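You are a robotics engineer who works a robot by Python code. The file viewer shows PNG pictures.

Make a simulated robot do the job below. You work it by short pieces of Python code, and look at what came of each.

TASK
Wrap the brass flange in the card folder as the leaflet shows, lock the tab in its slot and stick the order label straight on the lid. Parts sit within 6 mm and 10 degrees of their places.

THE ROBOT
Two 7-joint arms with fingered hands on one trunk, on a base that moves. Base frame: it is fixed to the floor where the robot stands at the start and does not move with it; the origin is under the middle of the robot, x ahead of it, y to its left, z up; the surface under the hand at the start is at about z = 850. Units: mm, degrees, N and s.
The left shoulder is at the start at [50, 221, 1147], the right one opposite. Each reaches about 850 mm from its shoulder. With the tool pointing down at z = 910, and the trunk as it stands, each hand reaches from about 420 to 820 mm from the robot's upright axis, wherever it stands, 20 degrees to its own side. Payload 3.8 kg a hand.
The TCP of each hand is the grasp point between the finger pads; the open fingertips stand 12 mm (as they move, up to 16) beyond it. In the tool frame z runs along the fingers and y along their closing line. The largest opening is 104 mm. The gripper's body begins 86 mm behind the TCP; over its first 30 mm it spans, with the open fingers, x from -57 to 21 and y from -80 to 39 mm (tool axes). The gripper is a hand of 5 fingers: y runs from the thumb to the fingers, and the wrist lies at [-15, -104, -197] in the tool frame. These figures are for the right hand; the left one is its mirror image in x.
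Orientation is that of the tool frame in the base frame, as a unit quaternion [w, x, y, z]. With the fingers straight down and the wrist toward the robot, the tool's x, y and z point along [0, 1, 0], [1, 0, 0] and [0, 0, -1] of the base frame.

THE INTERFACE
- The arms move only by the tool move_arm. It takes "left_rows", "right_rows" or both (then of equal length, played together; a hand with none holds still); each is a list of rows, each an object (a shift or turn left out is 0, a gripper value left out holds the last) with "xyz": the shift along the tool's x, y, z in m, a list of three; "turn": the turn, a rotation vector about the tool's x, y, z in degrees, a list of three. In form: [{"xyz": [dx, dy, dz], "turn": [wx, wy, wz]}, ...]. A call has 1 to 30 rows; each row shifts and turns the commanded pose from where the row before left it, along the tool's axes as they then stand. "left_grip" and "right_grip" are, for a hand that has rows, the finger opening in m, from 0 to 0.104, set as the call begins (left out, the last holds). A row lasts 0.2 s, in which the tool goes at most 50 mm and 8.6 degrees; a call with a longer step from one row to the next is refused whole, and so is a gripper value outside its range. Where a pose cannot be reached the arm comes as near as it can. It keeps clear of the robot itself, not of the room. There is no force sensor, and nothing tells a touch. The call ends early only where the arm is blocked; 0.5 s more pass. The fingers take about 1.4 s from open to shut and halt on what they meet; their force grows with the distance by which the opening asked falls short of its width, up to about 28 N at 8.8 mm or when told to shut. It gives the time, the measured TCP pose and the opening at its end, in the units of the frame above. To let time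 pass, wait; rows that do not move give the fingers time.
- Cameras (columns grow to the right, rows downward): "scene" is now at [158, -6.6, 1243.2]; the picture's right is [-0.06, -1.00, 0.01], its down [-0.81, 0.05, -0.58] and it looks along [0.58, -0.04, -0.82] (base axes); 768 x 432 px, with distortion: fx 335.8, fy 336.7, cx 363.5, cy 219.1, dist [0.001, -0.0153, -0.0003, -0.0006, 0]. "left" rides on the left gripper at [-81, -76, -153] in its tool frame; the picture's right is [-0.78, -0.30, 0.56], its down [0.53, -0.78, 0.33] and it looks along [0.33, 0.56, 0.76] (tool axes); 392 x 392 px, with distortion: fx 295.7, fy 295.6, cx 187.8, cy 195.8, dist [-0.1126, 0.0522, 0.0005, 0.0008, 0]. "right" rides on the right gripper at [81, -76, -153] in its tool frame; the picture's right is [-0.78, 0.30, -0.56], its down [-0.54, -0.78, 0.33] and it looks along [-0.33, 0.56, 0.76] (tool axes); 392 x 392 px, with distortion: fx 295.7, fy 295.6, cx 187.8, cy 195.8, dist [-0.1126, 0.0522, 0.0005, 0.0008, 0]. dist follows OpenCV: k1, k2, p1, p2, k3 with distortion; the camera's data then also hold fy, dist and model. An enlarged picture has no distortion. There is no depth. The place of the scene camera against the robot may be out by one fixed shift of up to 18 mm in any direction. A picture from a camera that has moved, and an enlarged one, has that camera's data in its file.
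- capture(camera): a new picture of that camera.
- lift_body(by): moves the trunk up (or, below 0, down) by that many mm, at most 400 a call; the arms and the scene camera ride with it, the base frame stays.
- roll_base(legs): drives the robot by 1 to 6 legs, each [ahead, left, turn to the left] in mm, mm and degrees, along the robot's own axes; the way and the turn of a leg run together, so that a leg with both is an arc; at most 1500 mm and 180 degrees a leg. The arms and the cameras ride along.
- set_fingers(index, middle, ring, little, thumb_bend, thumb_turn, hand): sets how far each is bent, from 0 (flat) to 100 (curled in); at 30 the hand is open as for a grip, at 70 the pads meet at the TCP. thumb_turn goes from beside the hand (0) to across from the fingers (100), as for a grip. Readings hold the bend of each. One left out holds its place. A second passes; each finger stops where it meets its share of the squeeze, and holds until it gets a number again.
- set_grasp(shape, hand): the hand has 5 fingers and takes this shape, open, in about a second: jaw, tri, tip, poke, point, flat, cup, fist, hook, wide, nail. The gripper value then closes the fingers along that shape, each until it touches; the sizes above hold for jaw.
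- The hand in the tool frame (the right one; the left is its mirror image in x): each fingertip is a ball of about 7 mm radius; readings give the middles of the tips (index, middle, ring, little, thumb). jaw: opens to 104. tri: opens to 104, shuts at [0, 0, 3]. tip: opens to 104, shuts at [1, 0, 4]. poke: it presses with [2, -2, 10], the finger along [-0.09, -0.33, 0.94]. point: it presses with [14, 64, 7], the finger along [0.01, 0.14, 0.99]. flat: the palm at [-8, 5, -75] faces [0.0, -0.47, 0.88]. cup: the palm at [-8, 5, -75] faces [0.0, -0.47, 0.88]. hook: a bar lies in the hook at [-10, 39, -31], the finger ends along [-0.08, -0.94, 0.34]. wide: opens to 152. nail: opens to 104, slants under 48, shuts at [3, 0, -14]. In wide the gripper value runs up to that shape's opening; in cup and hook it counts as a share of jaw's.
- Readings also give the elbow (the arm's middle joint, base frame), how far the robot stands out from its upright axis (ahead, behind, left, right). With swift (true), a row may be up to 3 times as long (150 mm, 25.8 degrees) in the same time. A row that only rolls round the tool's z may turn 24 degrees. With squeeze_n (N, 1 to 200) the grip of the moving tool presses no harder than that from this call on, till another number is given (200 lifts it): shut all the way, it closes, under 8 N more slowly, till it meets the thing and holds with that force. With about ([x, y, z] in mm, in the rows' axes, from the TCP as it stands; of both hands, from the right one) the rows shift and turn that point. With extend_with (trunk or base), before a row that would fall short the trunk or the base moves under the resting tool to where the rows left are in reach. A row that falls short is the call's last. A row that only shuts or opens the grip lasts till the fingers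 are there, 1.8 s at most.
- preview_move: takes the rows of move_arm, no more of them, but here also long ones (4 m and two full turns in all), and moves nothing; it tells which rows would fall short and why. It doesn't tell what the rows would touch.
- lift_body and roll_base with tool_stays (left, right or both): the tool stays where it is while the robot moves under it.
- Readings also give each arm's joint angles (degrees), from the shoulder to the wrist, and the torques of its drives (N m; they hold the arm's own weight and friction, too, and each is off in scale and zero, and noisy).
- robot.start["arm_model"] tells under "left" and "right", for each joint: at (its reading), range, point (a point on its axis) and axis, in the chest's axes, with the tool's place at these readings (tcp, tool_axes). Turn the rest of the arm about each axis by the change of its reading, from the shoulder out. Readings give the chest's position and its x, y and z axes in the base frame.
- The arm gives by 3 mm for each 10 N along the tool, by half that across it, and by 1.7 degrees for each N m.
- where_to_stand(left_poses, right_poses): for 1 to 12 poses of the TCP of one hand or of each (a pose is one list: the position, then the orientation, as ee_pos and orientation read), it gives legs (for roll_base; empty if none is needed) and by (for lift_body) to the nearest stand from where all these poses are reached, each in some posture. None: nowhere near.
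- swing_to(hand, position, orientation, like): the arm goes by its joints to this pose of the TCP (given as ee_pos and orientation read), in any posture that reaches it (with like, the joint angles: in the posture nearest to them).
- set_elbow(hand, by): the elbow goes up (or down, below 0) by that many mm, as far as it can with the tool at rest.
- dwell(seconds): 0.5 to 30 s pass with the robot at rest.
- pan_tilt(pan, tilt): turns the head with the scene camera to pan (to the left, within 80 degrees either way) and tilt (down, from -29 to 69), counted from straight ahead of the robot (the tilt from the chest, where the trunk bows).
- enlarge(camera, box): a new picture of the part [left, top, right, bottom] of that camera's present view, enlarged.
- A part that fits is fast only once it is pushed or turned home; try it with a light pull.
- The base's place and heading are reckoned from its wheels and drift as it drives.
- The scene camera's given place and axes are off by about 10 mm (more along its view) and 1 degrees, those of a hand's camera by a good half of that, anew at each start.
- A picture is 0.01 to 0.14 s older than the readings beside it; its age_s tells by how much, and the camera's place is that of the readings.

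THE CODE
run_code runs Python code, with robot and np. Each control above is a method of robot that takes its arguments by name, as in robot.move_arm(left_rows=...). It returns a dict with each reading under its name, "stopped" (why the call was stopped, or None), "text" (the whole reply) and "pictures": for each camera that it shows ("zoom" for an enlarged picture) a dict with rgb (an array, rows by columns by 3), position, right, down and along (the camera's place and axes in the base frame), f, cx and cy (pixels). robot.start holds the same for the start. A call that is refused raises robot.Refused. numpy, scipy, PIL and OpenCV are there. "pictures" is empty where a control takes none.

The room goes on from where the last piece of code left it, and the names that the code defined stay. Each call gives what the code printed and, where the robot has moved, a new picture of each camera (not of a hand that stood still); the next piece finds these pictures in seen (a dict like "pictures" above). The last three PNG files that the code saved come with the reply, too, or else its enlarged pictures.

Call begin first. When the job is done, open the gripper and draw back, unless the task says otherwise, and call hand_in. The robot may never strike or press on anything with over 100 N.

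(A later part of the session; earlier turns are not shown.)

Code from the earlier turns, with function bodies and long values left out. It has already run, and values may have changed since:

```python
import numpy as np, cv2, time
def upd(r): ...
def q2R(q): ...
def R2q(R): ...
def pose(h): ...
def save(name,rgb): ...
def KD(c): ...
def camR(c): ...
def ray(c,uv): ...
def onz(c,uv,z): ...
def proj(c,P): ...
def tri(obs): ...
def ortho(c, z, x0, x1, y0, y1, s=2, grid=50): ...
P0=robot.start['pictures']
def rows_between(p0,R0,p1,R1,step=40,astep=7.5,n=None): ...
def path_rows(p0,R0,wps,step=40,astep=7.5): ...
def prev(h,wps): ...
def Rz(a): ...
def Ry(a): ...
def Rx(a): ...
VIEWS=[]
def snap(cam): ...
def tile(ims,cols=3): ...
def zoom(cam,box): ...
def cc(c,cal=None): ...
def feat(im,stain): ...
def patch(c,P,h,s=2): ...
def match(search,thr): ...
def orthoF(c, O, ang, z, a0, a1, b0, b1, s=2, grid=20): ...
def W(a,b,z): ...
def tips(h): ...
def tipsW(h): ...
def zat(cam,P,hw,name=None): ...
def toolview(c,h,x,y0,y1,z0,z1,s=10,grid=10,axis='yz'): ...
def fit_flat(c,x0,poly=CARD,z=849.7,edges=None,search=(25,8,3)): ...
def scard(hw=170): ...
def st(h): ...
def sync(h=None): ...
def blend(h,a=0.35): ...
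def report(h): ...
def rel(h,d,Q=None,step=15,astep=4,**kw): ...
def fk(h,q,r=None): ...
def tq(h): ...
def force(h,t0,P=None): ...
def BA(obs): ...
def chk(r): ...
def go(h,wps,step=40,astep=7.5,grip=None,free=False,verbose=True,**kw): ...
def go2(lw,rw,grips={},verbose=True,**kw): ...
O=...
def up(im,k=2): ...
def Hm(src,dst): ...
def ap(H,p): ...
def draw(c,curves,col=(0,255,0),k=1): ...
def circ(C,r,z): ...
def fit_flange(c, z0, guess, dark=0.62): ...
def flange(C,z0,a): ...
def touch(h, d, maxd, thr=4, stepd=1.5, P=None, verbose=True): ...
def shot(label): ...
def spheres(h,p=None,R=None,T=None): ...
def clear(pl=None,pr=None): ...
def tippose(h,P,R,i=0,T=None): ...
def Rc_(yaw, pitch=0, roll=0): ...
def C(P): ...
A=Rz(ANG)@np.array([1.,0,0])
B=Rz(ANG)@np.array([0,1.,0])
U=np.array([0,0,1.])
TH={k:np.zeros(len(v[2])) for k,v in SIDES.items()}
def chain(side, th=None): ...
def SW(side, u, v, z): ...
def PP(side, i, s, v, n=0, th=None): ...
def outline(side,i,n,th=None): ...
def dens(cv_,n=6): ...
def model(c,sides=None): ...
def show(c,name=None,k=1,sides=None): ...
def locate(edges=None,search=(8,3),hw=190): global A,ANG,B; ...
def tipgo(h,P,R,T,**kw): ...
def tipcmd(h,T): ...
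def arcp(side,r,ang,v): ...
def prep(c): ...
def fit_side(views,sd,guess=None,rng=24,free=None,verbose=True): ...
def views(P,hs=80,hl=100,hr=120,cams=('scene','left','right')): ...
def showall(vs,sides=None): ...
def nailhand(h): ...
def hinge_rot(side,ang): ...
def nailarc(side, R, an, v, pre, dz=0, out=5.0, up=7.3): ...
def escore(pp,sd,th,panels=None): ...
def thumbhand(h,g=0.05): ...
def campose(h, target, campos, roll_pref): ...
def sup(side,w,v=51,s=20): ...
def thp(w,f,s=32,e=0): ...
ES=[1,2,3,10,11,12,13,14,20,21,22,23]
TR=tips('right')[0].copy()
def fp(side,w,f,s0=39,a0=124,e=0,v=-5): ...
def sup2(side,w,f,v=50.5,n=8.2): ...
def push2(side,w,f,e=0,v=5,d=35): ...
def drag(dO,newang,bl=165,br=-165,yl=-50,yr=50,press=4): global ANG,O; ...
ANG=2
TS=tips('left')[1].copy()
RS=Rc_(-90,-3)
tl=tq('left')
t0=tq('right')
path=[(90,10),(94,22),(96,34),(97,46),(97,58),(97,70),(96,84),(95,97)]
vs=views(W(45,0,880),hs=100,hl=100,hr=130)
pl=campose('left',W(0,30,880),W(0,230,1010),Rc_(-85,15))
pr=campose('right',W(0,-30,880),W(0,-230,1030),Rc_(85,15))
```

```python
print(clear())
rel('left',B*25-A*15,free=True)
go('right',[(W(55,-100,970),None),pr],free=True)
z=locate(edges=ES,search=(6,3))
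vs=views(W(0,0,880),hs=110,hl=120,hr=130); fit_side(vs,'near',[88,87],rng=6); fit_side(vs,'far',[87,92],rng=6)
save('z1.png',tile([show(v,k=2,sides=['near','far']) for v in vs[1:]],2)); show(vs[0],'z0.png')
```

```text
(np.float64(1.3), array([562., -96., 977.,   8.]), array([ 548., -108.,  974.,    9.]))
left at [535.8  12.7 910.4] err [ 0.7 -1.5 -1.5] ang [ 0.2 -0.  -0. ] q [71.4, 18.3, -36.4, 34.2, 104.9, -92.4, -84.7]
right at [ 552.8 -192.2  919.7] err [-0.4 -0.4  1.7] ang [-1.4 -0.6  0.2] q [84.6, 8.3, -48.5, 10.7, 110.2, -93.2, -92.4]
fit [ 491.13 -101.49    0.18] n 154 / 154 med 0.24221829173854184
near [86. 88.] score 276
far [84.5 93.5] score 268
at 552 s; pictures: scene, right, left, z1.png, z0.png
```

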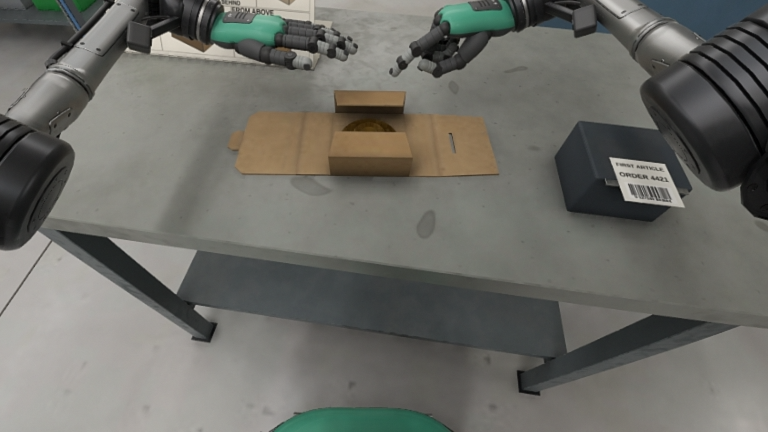

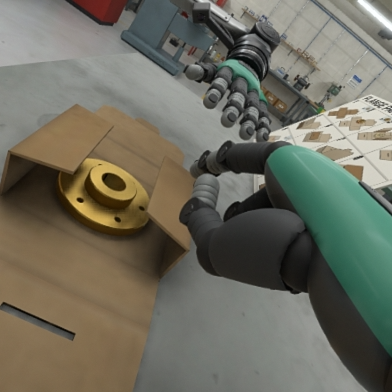

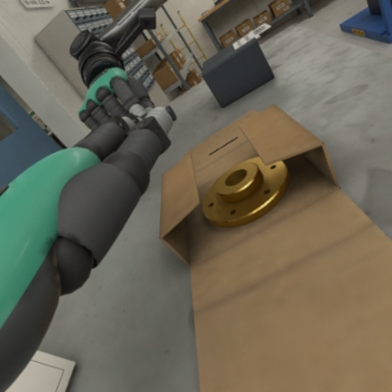

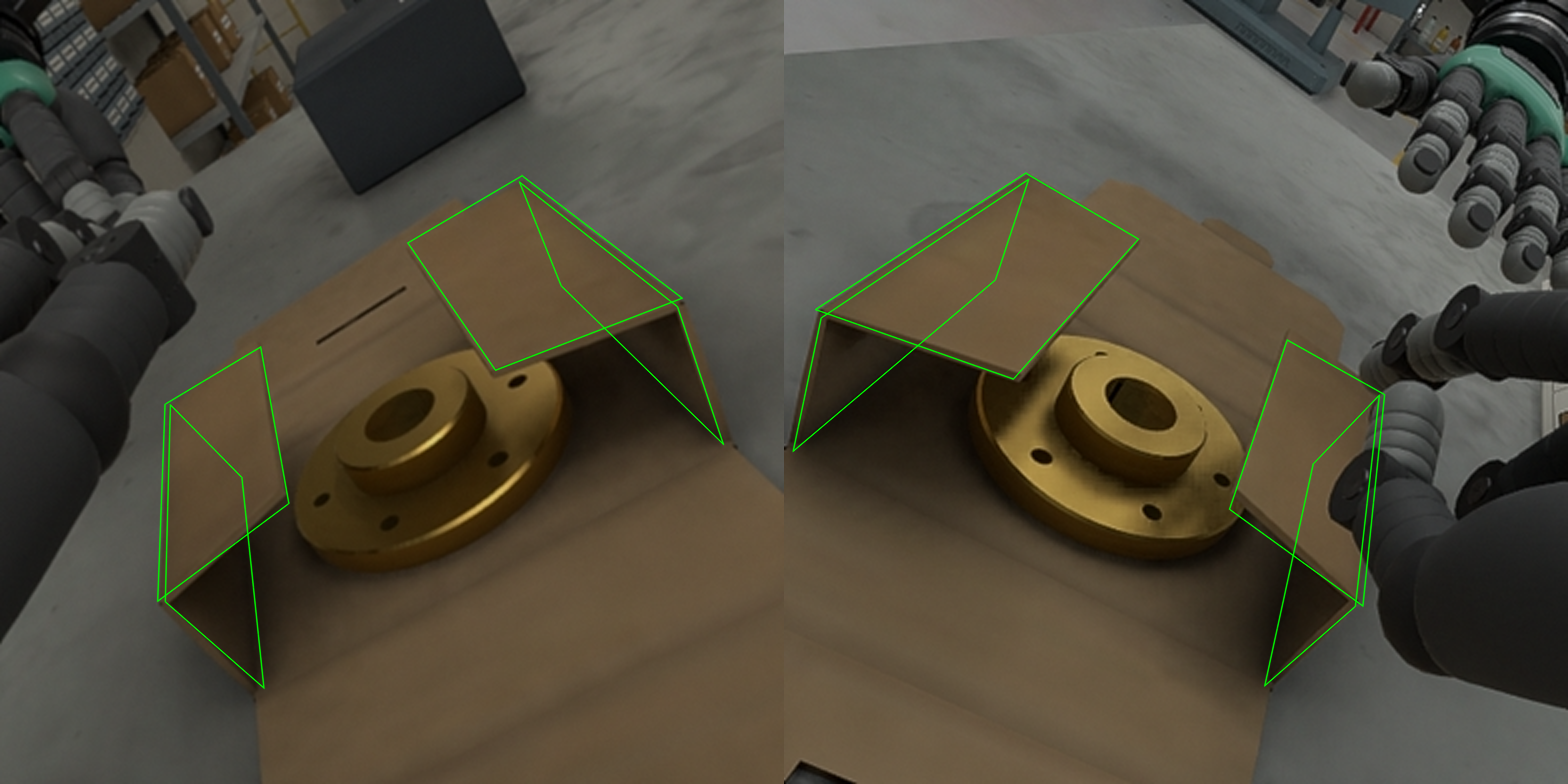

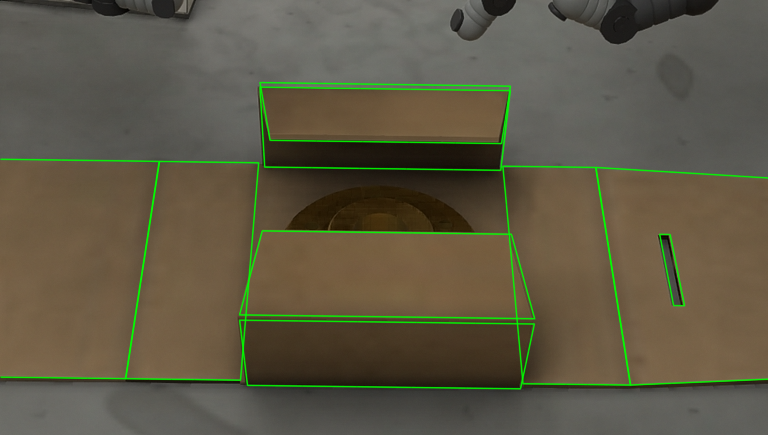

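```python
tipgo('left',W(0,150,960),Rc_(-75,10),TS,free=True,verbose=False)
upd(robot.set_grasp(shape='point',hand='left')); upd(robot.dwell(seconds=1.5)); TL=tips('left')[0].copy()
RP=Rc_(90,-5)
def nudge(side,w,v=-5,R=None):
    R=RP if R is None else R
    P=lambda w_,e=0:PP(side,0,34,v,-8.2-e,[w_,0])
    tipgo('right',P(85,10)+U*45,R,TR,free=True,verbose=False); tipgo('right',P(85,6),R,TR,free=True,verbose=False)
    tipgo('right',P(w),R,TR,step=5,verbose=False); print(side,C(tipsW('right')[0]),C(P(w)))
    tipgo('right',P(85,8),R,TR,step=8,verbose=False); tipgo('right',P(85,10)+U*50,R,TR,free=True,verbose=False)
tipgo('right',W(60,-20,970),RP,TR,free=True,verbose=False)
nudge('far',99); nudge('near',97)
pr=campose('right',W(0,-30,880),W(-25,-230,1030),Rc_(80,10)); print(prev('right',[pr])['text'][:60],clear(None,pr)[0])
go('right',[pr],free=True)
z=locate(edges=ES,search=(6,3))
vs=views(W(0,0,880),hs=110,hl=120,hr=130); fit_side(vs,'near',[89,88],rng=6); fit_side(vs,'far',[89,92],rng=6); showall(vs,['near','far'])
```

```text
SHORT: right hand out of reach, approached as far as the arm can: row 2 (row 2: the arm is stretched; short by 18.0 mm and 0.0 degrees)
Traceback (most recent call last):
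  File "code95", line 12, in <module>
    nudge('far',99); nudge('near',97)
    ~~~~~^^^^^^^^^^
  File "code95", line 8, in nudge
    tipgo('right',P(85,10)+U*45,R,TR,free=True,verbose=False); tipgo('right',P(85,6),R,TR,free=True,verbose=False)
    ~~~~~^^^^^^^^^^^^^^^^^^^^^^^^^^^^^^^^^^^^^^^^^^^^^^^^^^^^
  File "code46", line 2, in tipgo
    def tipgo(h,P,R,T,**kw): return go(h,[tippose(h,P,R,T=T)],**kw)
                                    ~~^^^^^^^^^^^^^^^^^^^^^^^^^^^^^
  File "code23", line 19, in go
    if r['stopped'] or np.linalg.norm(pose(h)[0]-p1)>20: sync(h); raise RuntimeError('stopped: '+str(r['stopped']))
                                                                  ^^^^^^^^^^^^^^^^^^^^^^^^^^^^^^^^^^^^^^^^^^^^^^^^^
RuntimeError: stopped: right hand out of reach, approached as far as the arm can: row 2 (row 2: the arm is stretched; short by 18.0 mm and 0.0 degrees)
at 562 s; pictures: scene, right, left
```

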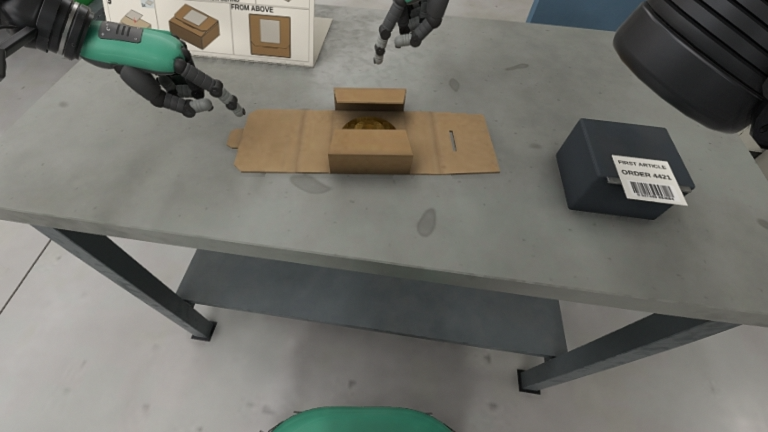

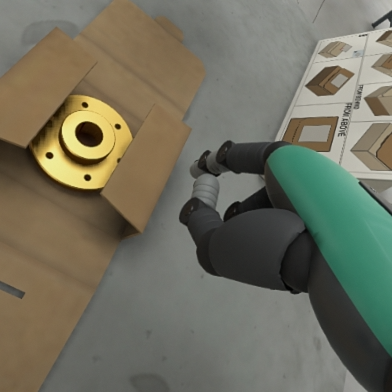

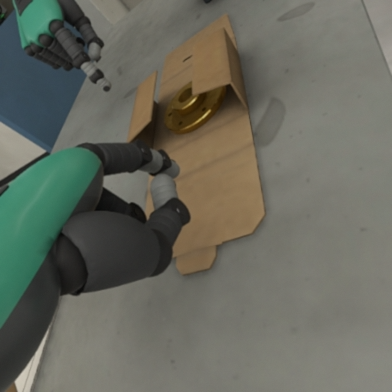

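```python
tipgo('right',W(70,-10,945),Rc_(45,-5),TR,free=True); tipgo('right',W(75,-10,945),Rc_(45,-5),TR,free=True)
nudge('far',99,R=Rc_(45,-5)); nudge('near',97,R=Rc_(80,-5))
pr=campose('right',W(0,-30,880),W(-25,-230,1030),Rc_(80,10)); print(prev('right',[pr])['text'][:60],clear(None,pr)[0])
go('right',[pr],free=True)
z=locate(edges=ES,search=(6,3))
vs=views(W(0,0,880),hs=110,hl=120,hr=130); fit_side(vs,'near',[89,88],rng=6); fit_side(vs,'far',[89,92],rng=6); showall(vs,['near','far'])
```

```text
right at [ 526.4 -165.2  953.3] err [0.1 0.1 2.3] ang [-0.1 -0.3 -0.2] q [90.3, 34.3, -78.4, 83.8, 80.7, -64.4, 3.8]
right at [ 530.6 -165.6  950.9] err [-0.7 -0.3 -0.1] ang [ 0.  -0.3  0. ] q [90.3, 33.4, -78.2, 82.1, 81.1, -64.5, 2.7]
far [ 73.76  -5.35 887.4 ] [ 74.28  -5.   886.36]
near [-75.33  -4.57 888.41] [-75.5   -5.   886.25]
every row is in reach
right fingertips at the last pose, as  221.0
right at [ 546.4 -200.8  920.8] err [ 0.9 -1.3  0.9] ang [-0.1 -0.2  0.2] q [76.1, 26.1, -58.7, 44.6, 123.8, -78.4, -78.7]
fit [ 491.01 -101.35    0.23] n 154 / 154 med 0.2335255075912815
near [96.5 86. ] score 216
far [95. 90.] score 350
at 575 s; pictures: scene, right, zs0.png, zh.png
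```

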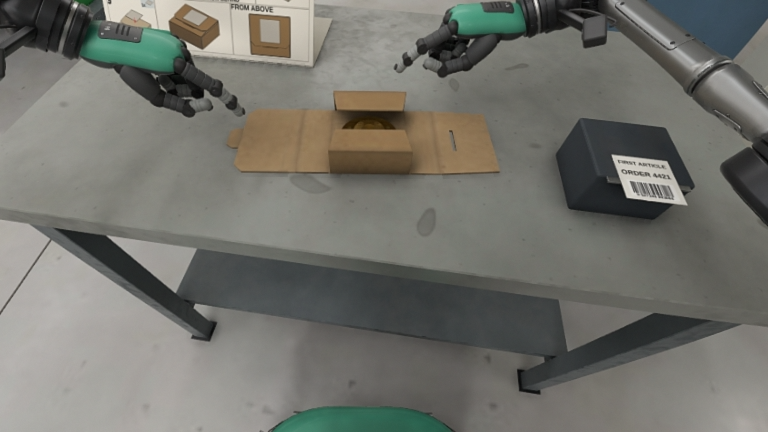

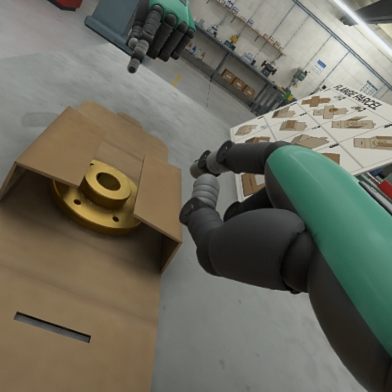

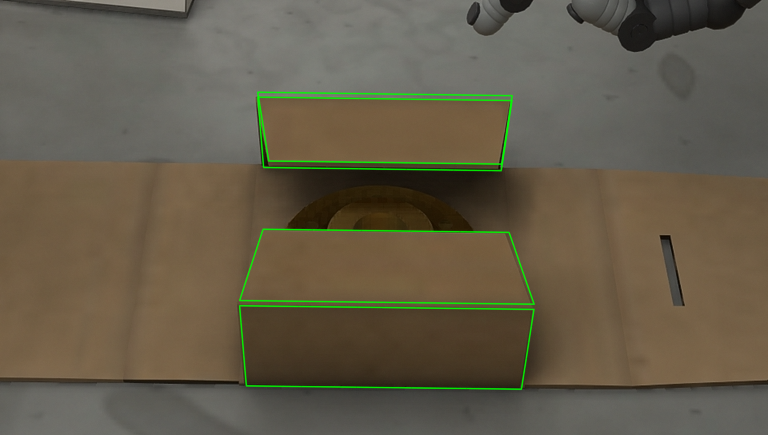

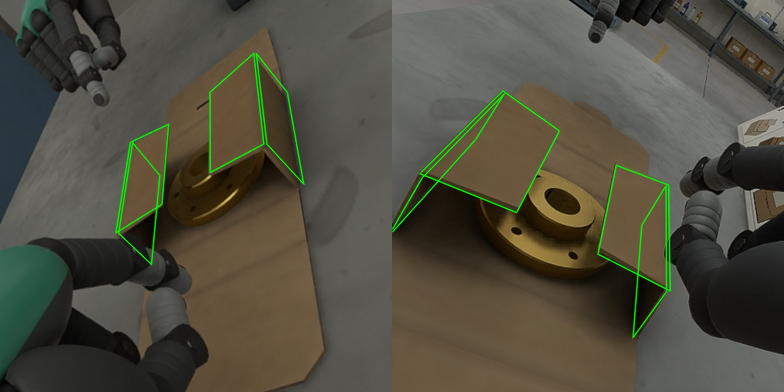

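```python
def profile(c,axis,at,lo,hi,z0=840,z1=915,s=6,grid=10,gain=1.7):
    c=cc(c); us=lo+np.arange(int((hi-lo)*s))/s; zs=z1-np.arange(int((z1-z0)*s))/s
    Zz,Uu=np.meshgrid(zs,us,indexing='ij'); n=Uu.size
    Q=np.c_[Uu.ravel(),np.full(n,at),Zz.ravel()] if axis=='b' else np.c_[np.full(n,at),-Uu.ravel(),Zz.ravel()]
    uv=proj(c,Q@Rz(ANG).T+[O[0],O[1],0]).reshape(Uu.shape+(2,)).astype(np.float32)
    im=np.clip(cv2.remap(np.asarray(c['rgb']),uv[...,0],uv[...,1],cv2.INTER_CUBIC)*gain,0,255).astype(np.uint8)
    for z in np.arange(np.ceil(z0/grid)*grid,z1,grid):
        v=int((z1-z)*s); cv2.putText(im,str(int(z)),(2,v+4),0,0.4,(255,255,0),1)
        for u in np.arange(np.ceil(lo/grid)*grid,hi,grid): cv2.drawMarker(im,(int((u-lo)*s),v),(0,255,255),0,5,1)
    for u in np.arange(np.ceil(lo/grid)*grid,hi,grid): cv2.putText(im,str(int(u if axis=='b' else -u)),(int((u-lo)*s)-10,12),0,0.4,(255,255,0),1)
    return im
n1=zat('right',W(-55,-59,875),55); n2=zat('right',W(55,-59,875),55)
save('t.png',tile([profile(n1,'b',-59,-90,-20,s=9),profile(n2,'b',-59,20,90,s=9)],2))
```

```text
at 575 s; pictures: t.png
```

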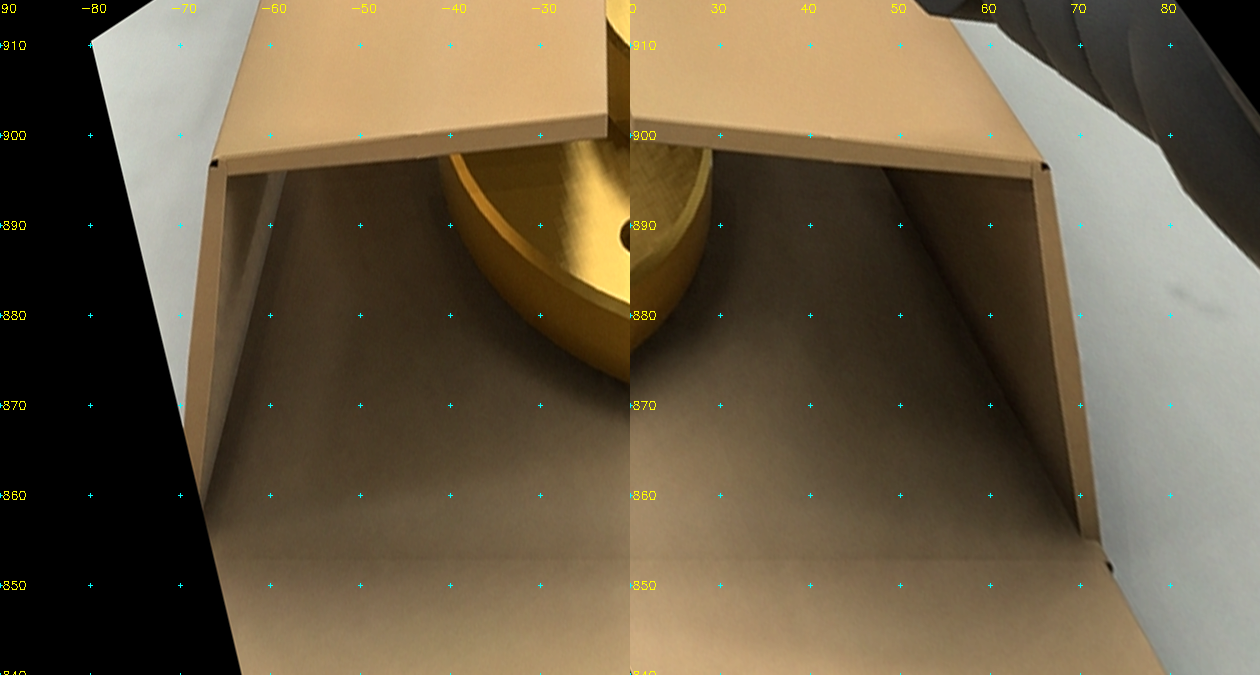

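```python
RP=Rc_(88,0)
tipgo('right',W(0,-5,950),RP,TR,free=True,verbose=False); tipgo('right',W(0,-5,905),RP,TR,free=True,verbose=False); tipgo('right',W(0,-5,894.5),RP,TR,free=True)
tipgo('right',W(21,-5,894.5),RP,TR,step=5); print(C(tipsW('right')[0]))
tipgo('right',W(0,-5,894.5),RP,TR,step=8,verbose=False)
tipgo('right',W(-20.3,-5,894.5),RP,TR,step=5); print(C(tipsW('right')[0]))
tipgo('right',W(0,-5,894.5),RP,TR,step=8,verbose=False); tipgo('right',W(0,-5,950),RP,TR,free=True,verbose=False)
pr=campose('right',W(-10,-30,880),W(-15,-230,1030),Rc_(80,10)); go('right',[pr],free=True)
n1=zat('right',W(-60,-59,875),55); n2=zat('right',W(55,-59,875),55)
save('t.png',tile([profile(n1,'b',-59,-90,-20,s=9),profile(n2,'b',-59,20,90,s=9)],2))
```

```text
right at [ 502.8 -167.4  894. ] err [ 0.4  2.5 -1. ] ang [-0.  -0.1  0.1] q [82.8, 31.5, -75.5, 71.0, 105.6, -69.1, -55.9]
right at [ 523.2 -169.5  895.7] err [-0.2  0.3  0.7] ang [ 0.1 -0.1  0.1] q [83.6, 27.6, -74.6, 63.1, 106.2, -71.1, -59.7]
[ 20.56  -4.96 896.4 ]
right at [ 481.5 -170.2  895.3] err [-0.6 -0.2  0.3] ang [ 0.1 -0.1 -0.1] q [82.2, 35.5, -76.2, 78.2, 105.2, -67.3, -52.7]
[-21.02  -5.47 896.  ]
right at [ 541.4 -195.   915. ] err [-0.1  0.1 -0.9] ang [-0.   0.1 -0. ] q [78.2, 21.3, -59.6, 35.4, 124.6, -84.4, -80.8]
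at 585 s; pictures: scene, right, t.png
```

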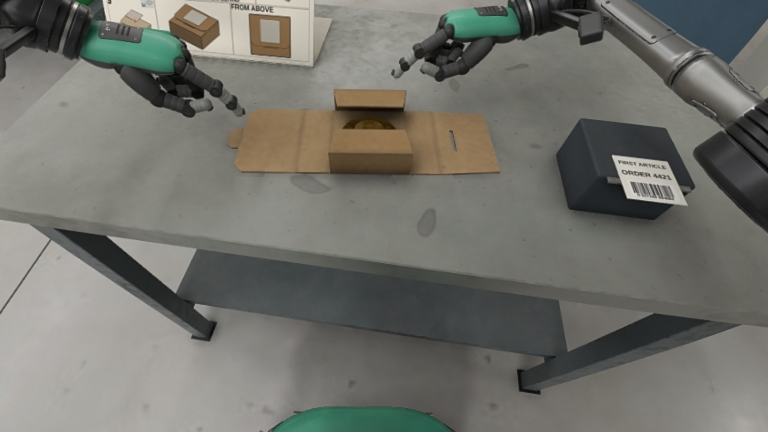

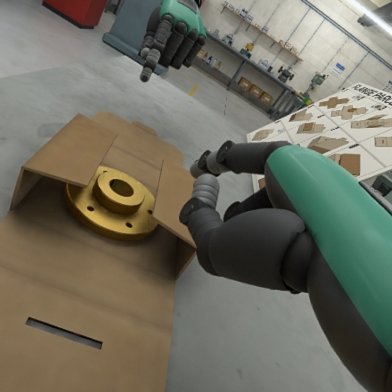

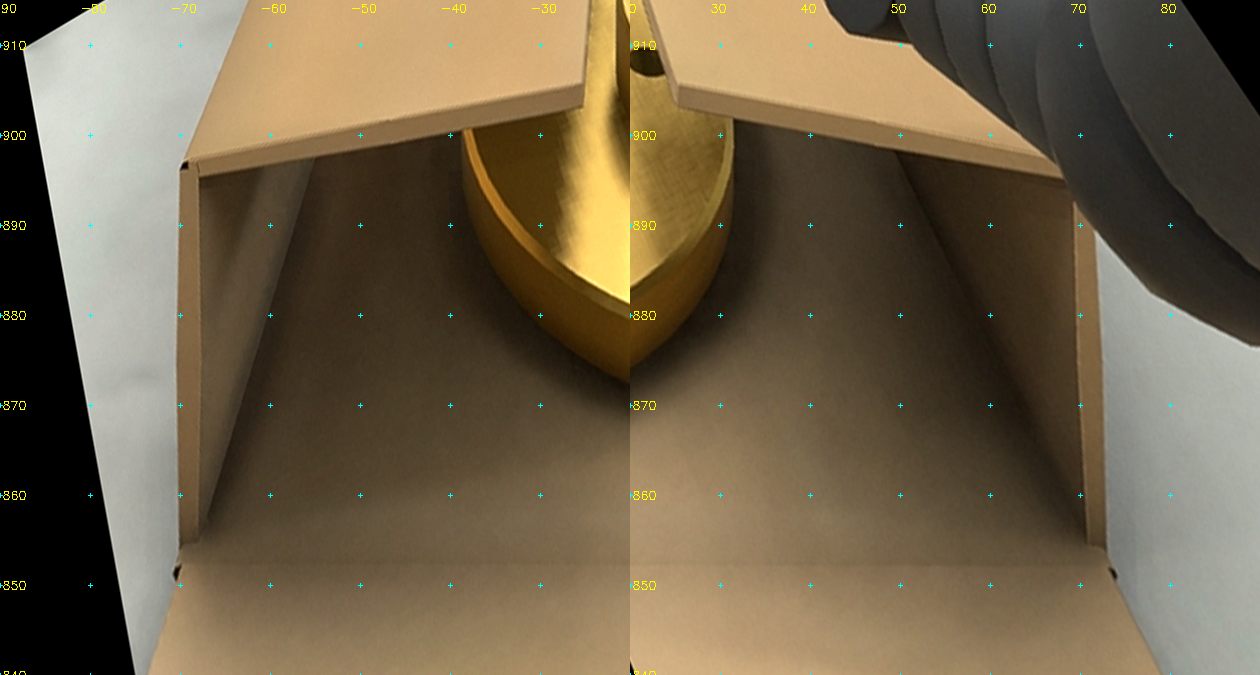

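```python
TH['near'][:]=[90,87]; TH['far'][:]=[92,86]; ZH=851.2
def thumbnail(h):
    upd(robot.set_grasp(shape='nail',hand=h)); upd(robot.dwell(seconds=1.5))
    chk(robot.move_arm(**{h+'_rows':[{}],h+'_grip':0.044}))
    upd(robot.set_fingers(index=95,hand=h)); upd(robot.dwell(seconds=1.2)); print(tips(h)); return tips(h)[4].copy()
go('right',[(W(10,-170,980),Rc_(90))],free=True)
TT=thumbnail('right')
RLp=Rc_(-80,10)
tipgo('left',W(0,90,900),RLp,TL,free=True,verbose=False); tipgo('left',W(0,90,868),RLp,TL,free=True,verbose=False); tipgo('left',W(0,90,850),RLp,TL,step=6)
z=locate(edges=ES,search=(6,3))
RT=Rc_(90)
tipgo('right',W(0,-210,900),RT,TT,free=True); tipgo('right',W(0,-210,868),RT,TT,free=True); tipgo('right',W(0,-209,864),RT,TT,free=True)
tipgo('right',W(0,-208,856.3),RT,TT,step=3); t0=tq('right')
print(C(tipsW('right')[4]))
tipgo('right',W(0,-197,856.3),RT,TT,step=3)
print(C(tipsW('right')[4]),tips('right')[4],Rz(-ANG)@force('right',t0,W(0,-197,852)))
z0=zat('right',tipsW('right')[4],50)
wp=[tippose('right',W(0,-197+(120-np.sqrt(120**2-h*h))*1.3,857.3+h),RT,T=TT) for h in(4,9,15)]
go('right',wp,step=10)
print(C(tipsW('right')[4]),tips('right')[4],Rz(-ANG)@force('right',t0,W(0,-197,870)))
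z1=zat('right',tipsW('right')[4],50); save('z1.png',tile([z0['rgb'],z1['rgb']],2))
```

```text
right at [ 501.6 -270.7  980.8] err [-0.1  0.6  0.8] ang [ 0.1 -0.2  0.2] q [88.3, 41.6, -69.0, 70.8, 111.1, -83.6, -62.3]
[[  5.2 -11.8 -48.4]
 [ -8.6  -4.2 -47.3]
 [-25.4  -7.2 -55. ]
 [-35.9  -7.7 -61.1]
 [  0.4 -30.  -15.3]]
left at [493.5  52.1 844.2] err [-0.2 -0.1  5. ] ang [-0.8  0.1  0.1] q [52.3, 36.6, -37.8, 75.5, 92.7, -74.5, -63.2]
fit [ 490.92 -101.53    0.25] n 127 / 154 med 0.23951287620103137
right at [ 493.9 -281.3  886.1] err [1.8 0.2 1.4] ang [ 0.2 -0.1  0.2] q [79.0, 43.3, -71.3, 71.3, 109.8, -75.7, -69.1]
right at [ 491.9 -280.5  854.7] err [-0.2  1.   2. ] ang [ 0.  0. -0.] q [76.1, 42.3, -71.6, 69.7, 108.6, -73.4, -71.0]
right at [ 492.7 -281.   850.1] err [ 0.6 -0.5  1.4] ang [ 0.  0. -0.] q [75.6, 42.3, -71.6, 69.7, 108.5, -73.0, -71.2]
right at [ 492.3 -281.4  843. ] err [ 0.2 -1.9  2. ] ang [ 0.  -0.2 -0. ] q [74.9, 42.2, -71.5, 69.5, 108.2, -72.4, -71.7]
[   0.1  -209.87  858.3 ]
right at [ 491.6 -272.7  844.4] err [-0.5 -4.2  3.4] ang [-0.2 -0.2 -0.4] q [74.9, 41.5, -71.6, 70.0, 107.5, -72.0, -70.5]
[  -1.05 -202.3   860.12] [  0.7 -31.2 -15.6] [-1.21 -3.99  1.37]
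right at [ 491.2 -271.   856.9] err [-0.9 -3.7 -0.1] ang [-0.1 -0.1 -0.3] q [77.5, 42.2, -73.4, 71.1, 109.2, -72.1, -69.4]
[  -2.44 -201.73  869.86] [  1.8 -32.3 -12.9] [-0.59 -3.5  -4.61]
at 601 s; pictures: scene, right, left, z1.png
```

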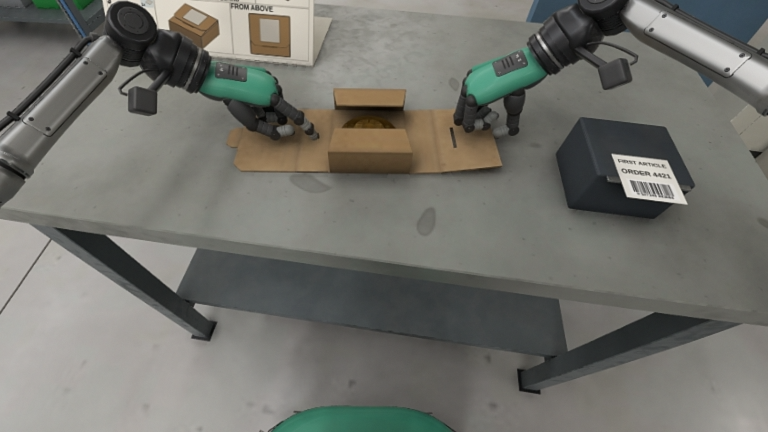

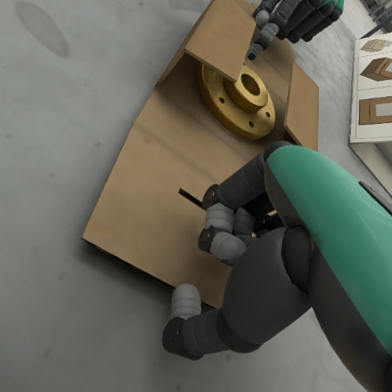

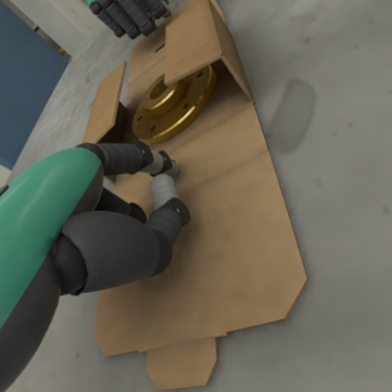

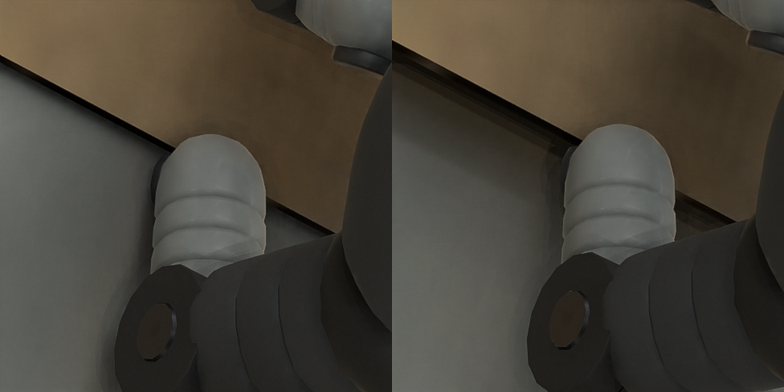

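```python
def tiparc(side,u0,R,an,v,pre,out=5.3,up=7.3):
    t=np.radians(an); return SW(side,u0+R*np.cos(t)+out-pre,v,850.3+R*np.sin(t)+up)
wp=[tippose('right',tiparc('slot',106.5,89.5,an,0,5.5+an*0.02,up=7.3-an*0.04),RT,T=TT) for an in(13,17,21,25,30)]
go('right',wp,step=12)
print(C(tipsW('right')[4]),tips('right')[4],Rz(-ANG)@force('right',t0,tipsW('right')[4]))
z0=zat('right',tipsW('right')[4],50)
wp=[tippose('right',tiparc('slot',106.5,89.5,an,0,5.5+an*0.02,up=7.3-an*0.06),Rc_(90,-(an-30)*0.8),T=TT) for an in(35,40,45,50)]
go('right',wp,step=12)
print(C(tipsW('right')[4]),tips('right')[4],Rz(-ANG)@force('right',t0,tipsW('right')[4]))
z1=zat('right',tipsW('right')[4],50); save('z1.png',tile([z0['rgb'],z1['rgb']],2))
```

```text
right at [ 492.3 -262.4  887.3] err [ 0.3 -7.7  1.4] ang [-0.2 -0.1 -0.4] q [79.8, 42.0, -72.4, 73.1, 108.7, -74.0, -65.6]
[  -1.08 -195.21  900.33] [  1.5 -34.4 -12.9] [ -0.77 -10.22  -2.2 ]
right at [ 492.1 -245.3  900.1] err [ 0.2 -5.6 -0.1] ang [-0.1 -0.2 -0.1] q [87.3, 35.6, -78.7, 74.5, 96.9, -79.8, -53.3]
[  -1.1  -173.24  922.03] [  1.5 -34.4 -12.9] [-0.92 -8.39 -0.18]
at 604 s; pictures: scene, right, left, z1.png
```

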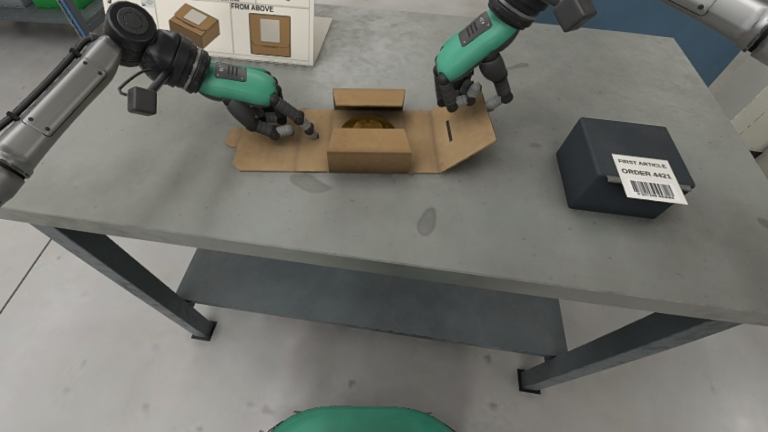

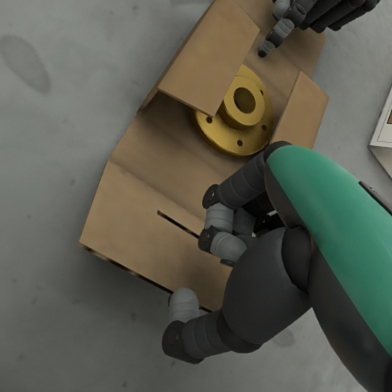

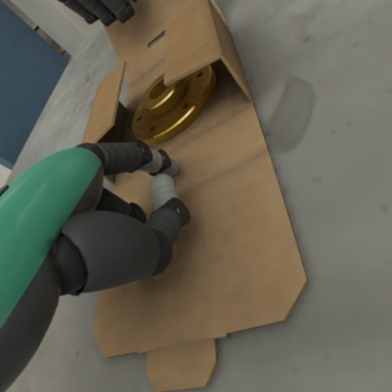

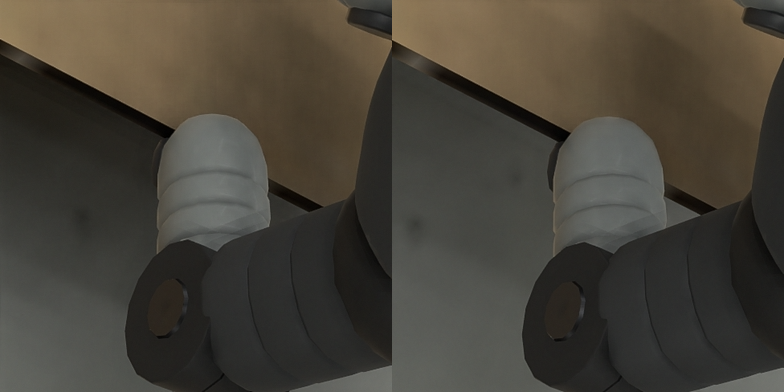

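```python
rel('right',-B*12-U*2,step=4,verbose=False); rel('right',-B*22-U*10,step=8,verbose=False); rel('right',-B*5+U*30,free=True)
upd(robot.set_grasp(shape='point',hand='right')); upd(robot.dwell(seconds=2)); TR=tips('right')[0].copy()
EL=[1,2,3,10,11,12,13,14,20]
z=locate(edges=EL,search=(6,3))
vs=views(W(0,-130,870),hs=100,hl=100,hr=150); fit_side(vs,'slot',[0,20],rng=10); showall(vs,['slot']); print(chain('slot')[0])
```

```text
right at [ 491.3 -279.5  916.8] err [-0.8 -0.8 -1.4] ang [ 0.  -0.1  0.1] q [88.5, 39.5, -78.0, 74.8, 99.0, -82.1, -56.7]
fit [ 490.93 -100.03    0.25] n 52 / 81 med 0.22626185496318107
slot [-0.5 21.5] score 270
[array([ 60. , 851.2]), array([106.5 , 850.79]), array([190.52, 883.05])]
at 612 s; pictures: scene, right, zs0.png, zh.png
```

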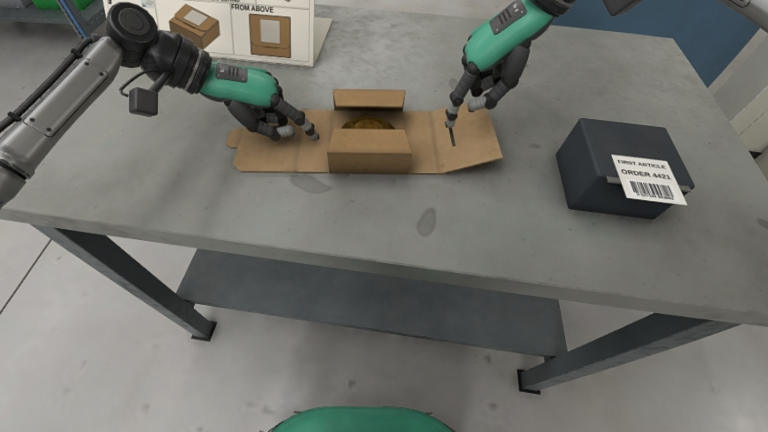

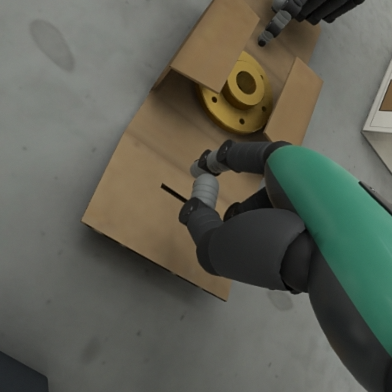

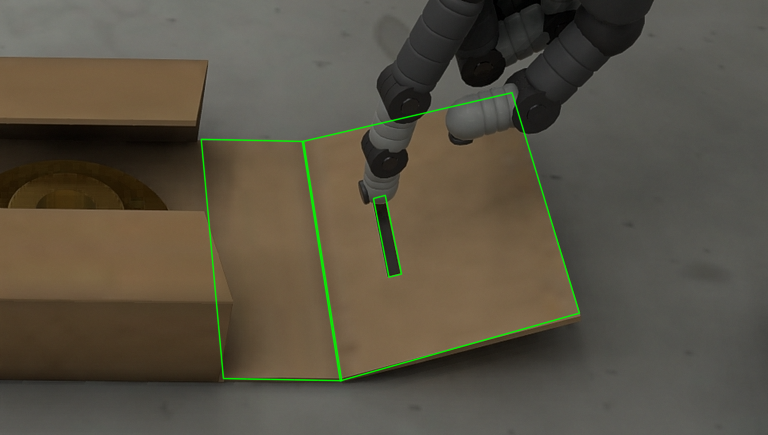

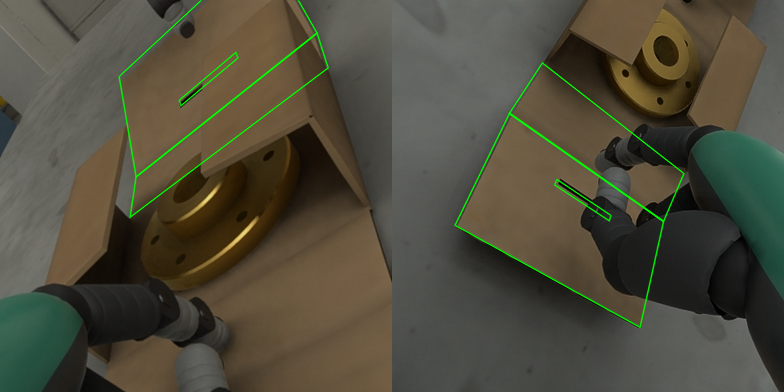

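```python
rel('left',U*30,verbose=False,free=True); tipgo('left',W(0,180,875),RLp,TL,free=True,verbose=False); tipgo('left',W(0,180,850),RLp,TL,step=6)
rel('right',U*30,verbose=False,free=True)
TT=thumbhand('right')
RT=Rc_(90)
tipgo('right',W(0,-208,930),RT,TT,free=True,verbose=False); tipgo('right',W(0,-206,870),RT,TT,free=True); t0=tq('right')
def sp(w,f,s,e=0,R=None): return tippose('right',PP('slot',1,s,0,-9-e,[w,f]),RT if R is None else R,T=TT)
wp=[tippose('right',W(0,-193,872),RT,T=TT)]+[sp(w,28,s) for w,s in[(4,86),(10,84),(17,82),(24,80),(32,78),(40,77),(48,76),(56,75),(64,74),(72,73),(80,72),(88,71)]]
go('right',wp,step=18)
print(C(tipsW('right')[4]),tips('right')[4],Rz(-ANG)@force('right',t0))
vs=views(W(0,-50,900),hs=100,hl=110,hr=150); fit_side(vs,'slot',[84,34],rng=10); showall(vs,['slot'])
```

```text
left at [493.9 143.1 844.6] err [ 0.7 -0.4  5.4] ang [-0.6 -0.2  0. ] q [52.1, 42.2, -34.0, 68.1, 97.9, -80.4, -73.8]
[[  3.9 -17.6 -37.2]
 [ -8.7  -3.8 -46.9]
 [-25.   -6.7 -56.3]
 [-36.2  -8.2 -61.8]
 [ -0.7 -34.5   3.3]]
right at [ 489.7 -270.9  873.2] err [-1.3  0.6 -0.1] ang [-0.   0.3 -0. ] q [78.0, 42.6, -71.9, 72.0, 108.9, -74.2, -68.0]
right at [ 490.  -105.3  969.3] err [-0.2 -1.2  0.6] ang [-0.2  0.2 -0. ] q [90.8, 24.4, -75.4, 70.9, 106.6, -73.1, -47.2]
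[ -0.68 -39.98 966.74] [ -0.3 -34.7   2.7] [-1.06 -2.26  0.72]
slot [77. 45.] score 272
at 628 s; pictures: scene, right, left, zs0.png, zh.png
```

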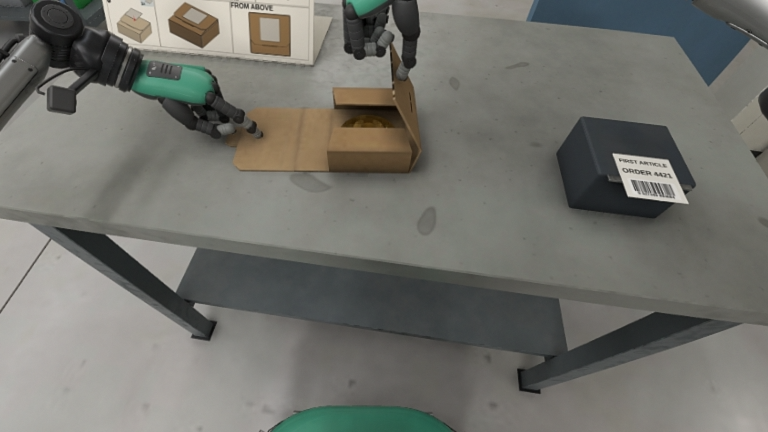

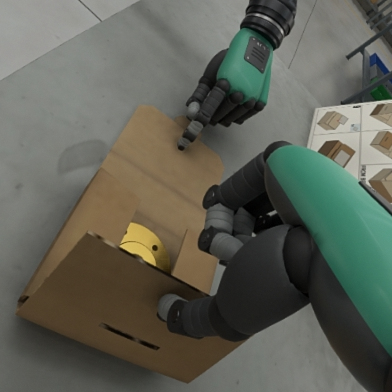

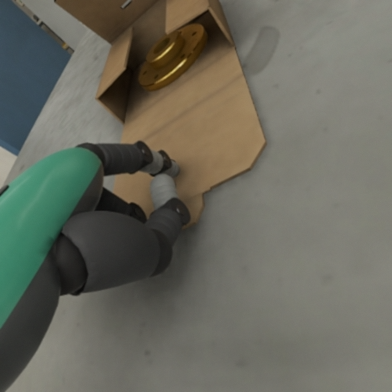

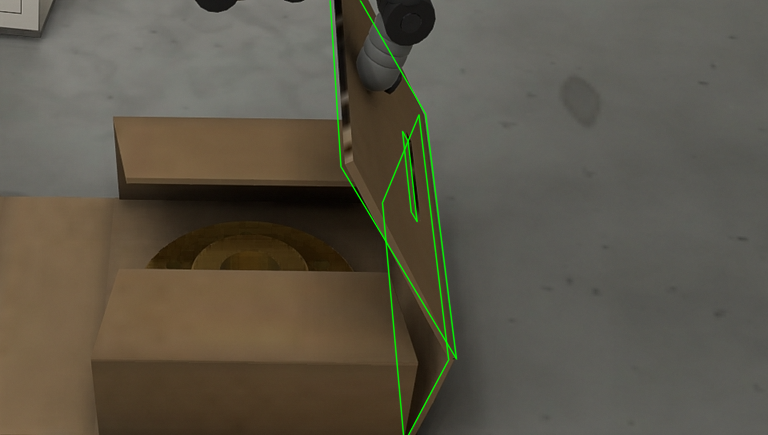

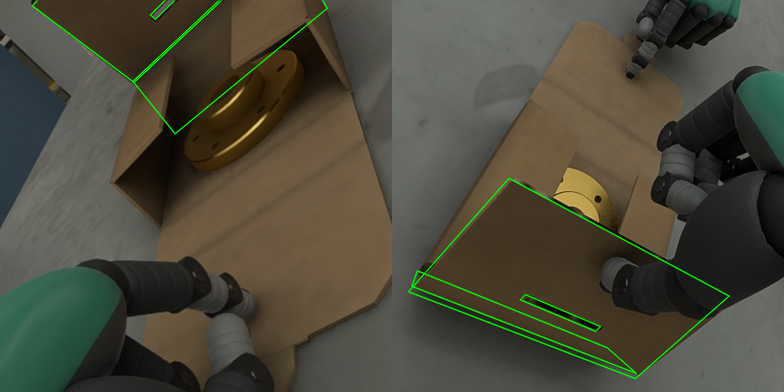

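```python
go('right',[sp(w,f,72,e) for w,f,e in[(70,38,3),(58,30,8),(46,25,15),(40,22,30)]],step=20,verbose=False)
rel('right',U*50-B*30,free=True,verbose=False)
upd(robot.set_grasp(shape='point',hand='right')); upd(robot.dwell(seconds=2)); TR=tips('right')[0].copy()
z=locate(edges=EL,search=(6,3))
vs=views(W(0,-100,900),hs=100,hl=110,hr=150); fit_side(vs,'slot',[45,22],rng=14); showall(vs,['slot']); print(chain('slot')[0],C(tipsW('right')[0]))
```

```text
fit [491.75 -99.78   0.49] n 68 / 81 med 0.2386171325533612
slot [34.  25.5] score 267
[array([ 60. , 851.2]), array([ 98.55, 877.2 ]), array([144.23, 954.75])] [-16.1  -95.72 980.03]
at 635 s; pictures: scene, right, left, zs0.png, zh.png
```

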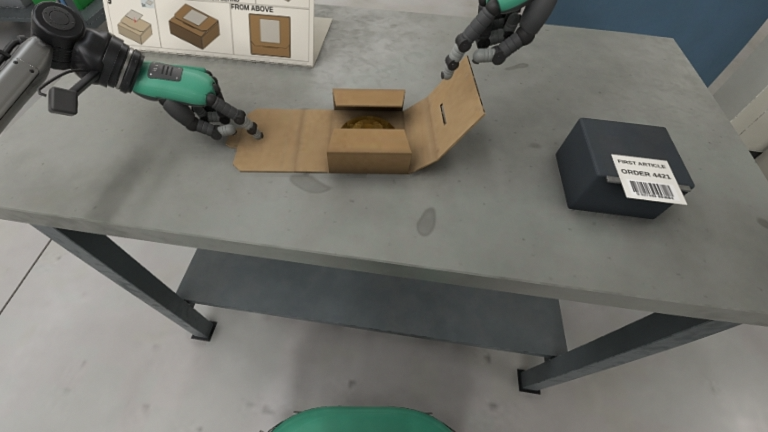

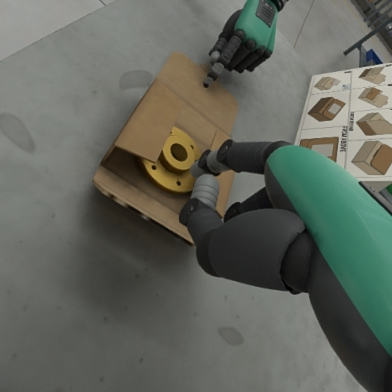

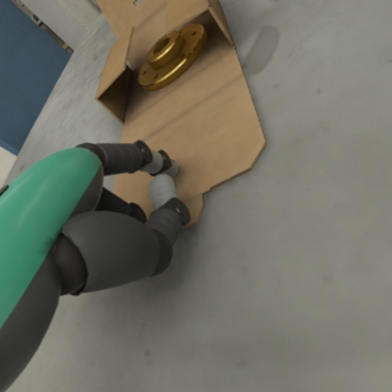

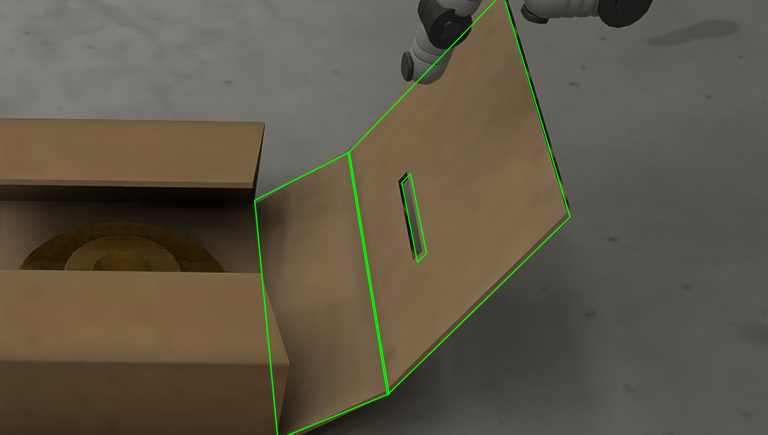

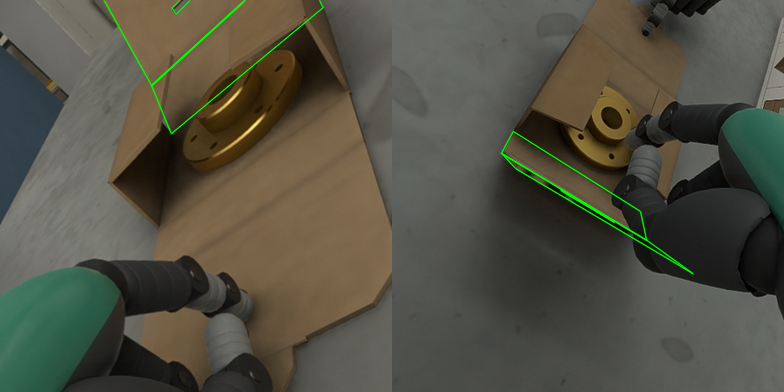

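```python
zd=zat('scene',[400,-450,900],70,'z0.png')
d0=dict(P0['right']); d0['cam']='right'
save('z1.png',up(VIEWS[10]['rgb'][196:,:196],4))
```

```text
at 635 s; pictures: z0.png, z1.png
```

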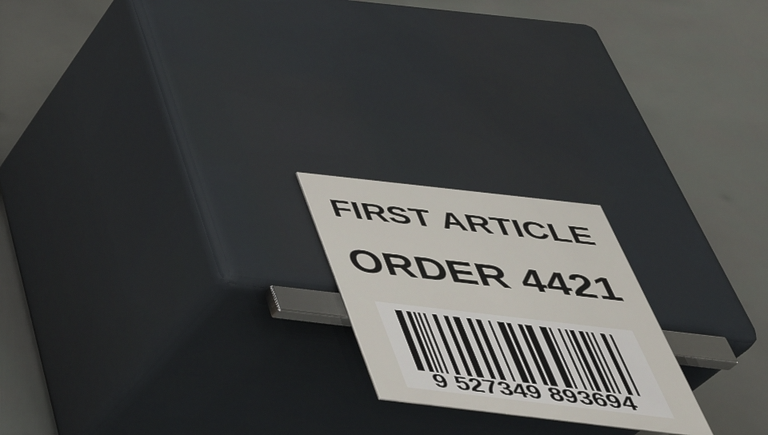

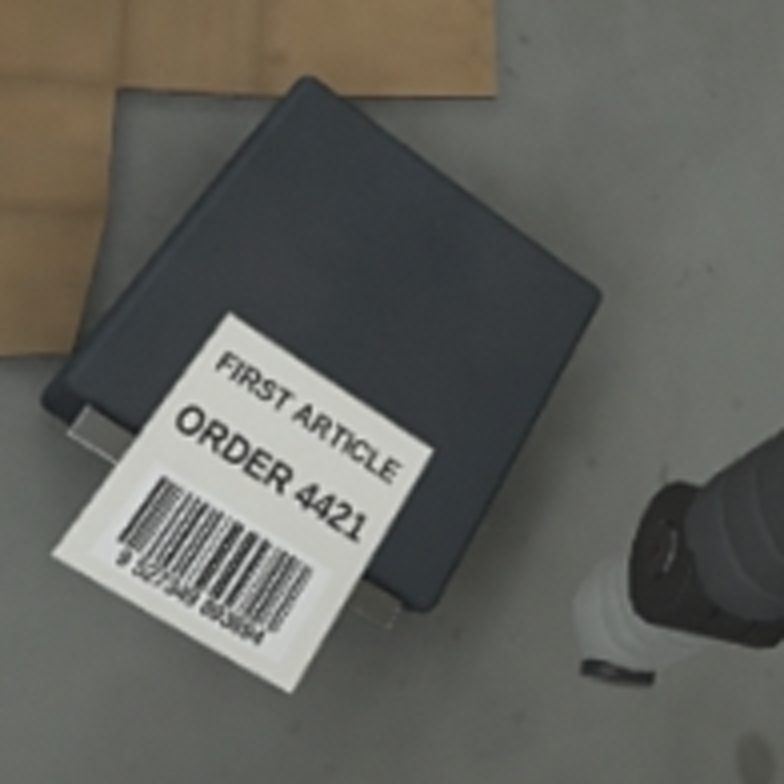

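```python
v10=cc(VIEWS[10]); f4=lambda p:((p[0]+.5)/4-.5,(p[1]+.5)/4-.5+196)
for nm,a,b in[('TL',(297,172),(230,312)),('TR',(600,205),(434,450)),('BL',(378,399),(53,553)),('top far right',(592,28),(598,296))]:
    print(nm,tri([(cc(zd),a),(v10,f4(b))]))
RP=Rc_(92,15)
def ip(w,f,d,e=0,v=0): return tippose('right',PP('slot',1,d,v,-9-e,[w,f]),RP,T=TR)
sp_=spheres('right',*ip(34,25,25,e=12)); near=sp_[(sp_[:,0]-sp_[:,3]<470)&(sp_[:,1]-sp_[:,3]<-380)]; print('lowest over dispenser',(near[:,2]-near[:,3]).min())
```

```text
TL (array([ 393.2 , -408.37,  926.  ]), [1.222554998774797, 1.2225549987746667])
TR (array([ 383.78, -477.9 ,  925.6 ]), [0.909719011276824, 0.9097190112769157])
BL (array([ 323.96, -398.81,  925.73]), [0.9185124271431387, 0.9185124271431895])
top far right (array([ 448.39, -508.82,  924.34]), [1.1010226399754295, 1.101022639975326])
lowest over dispenser 978.4798119944854
at 635 s; pictures: none, as the robot has not moved
```

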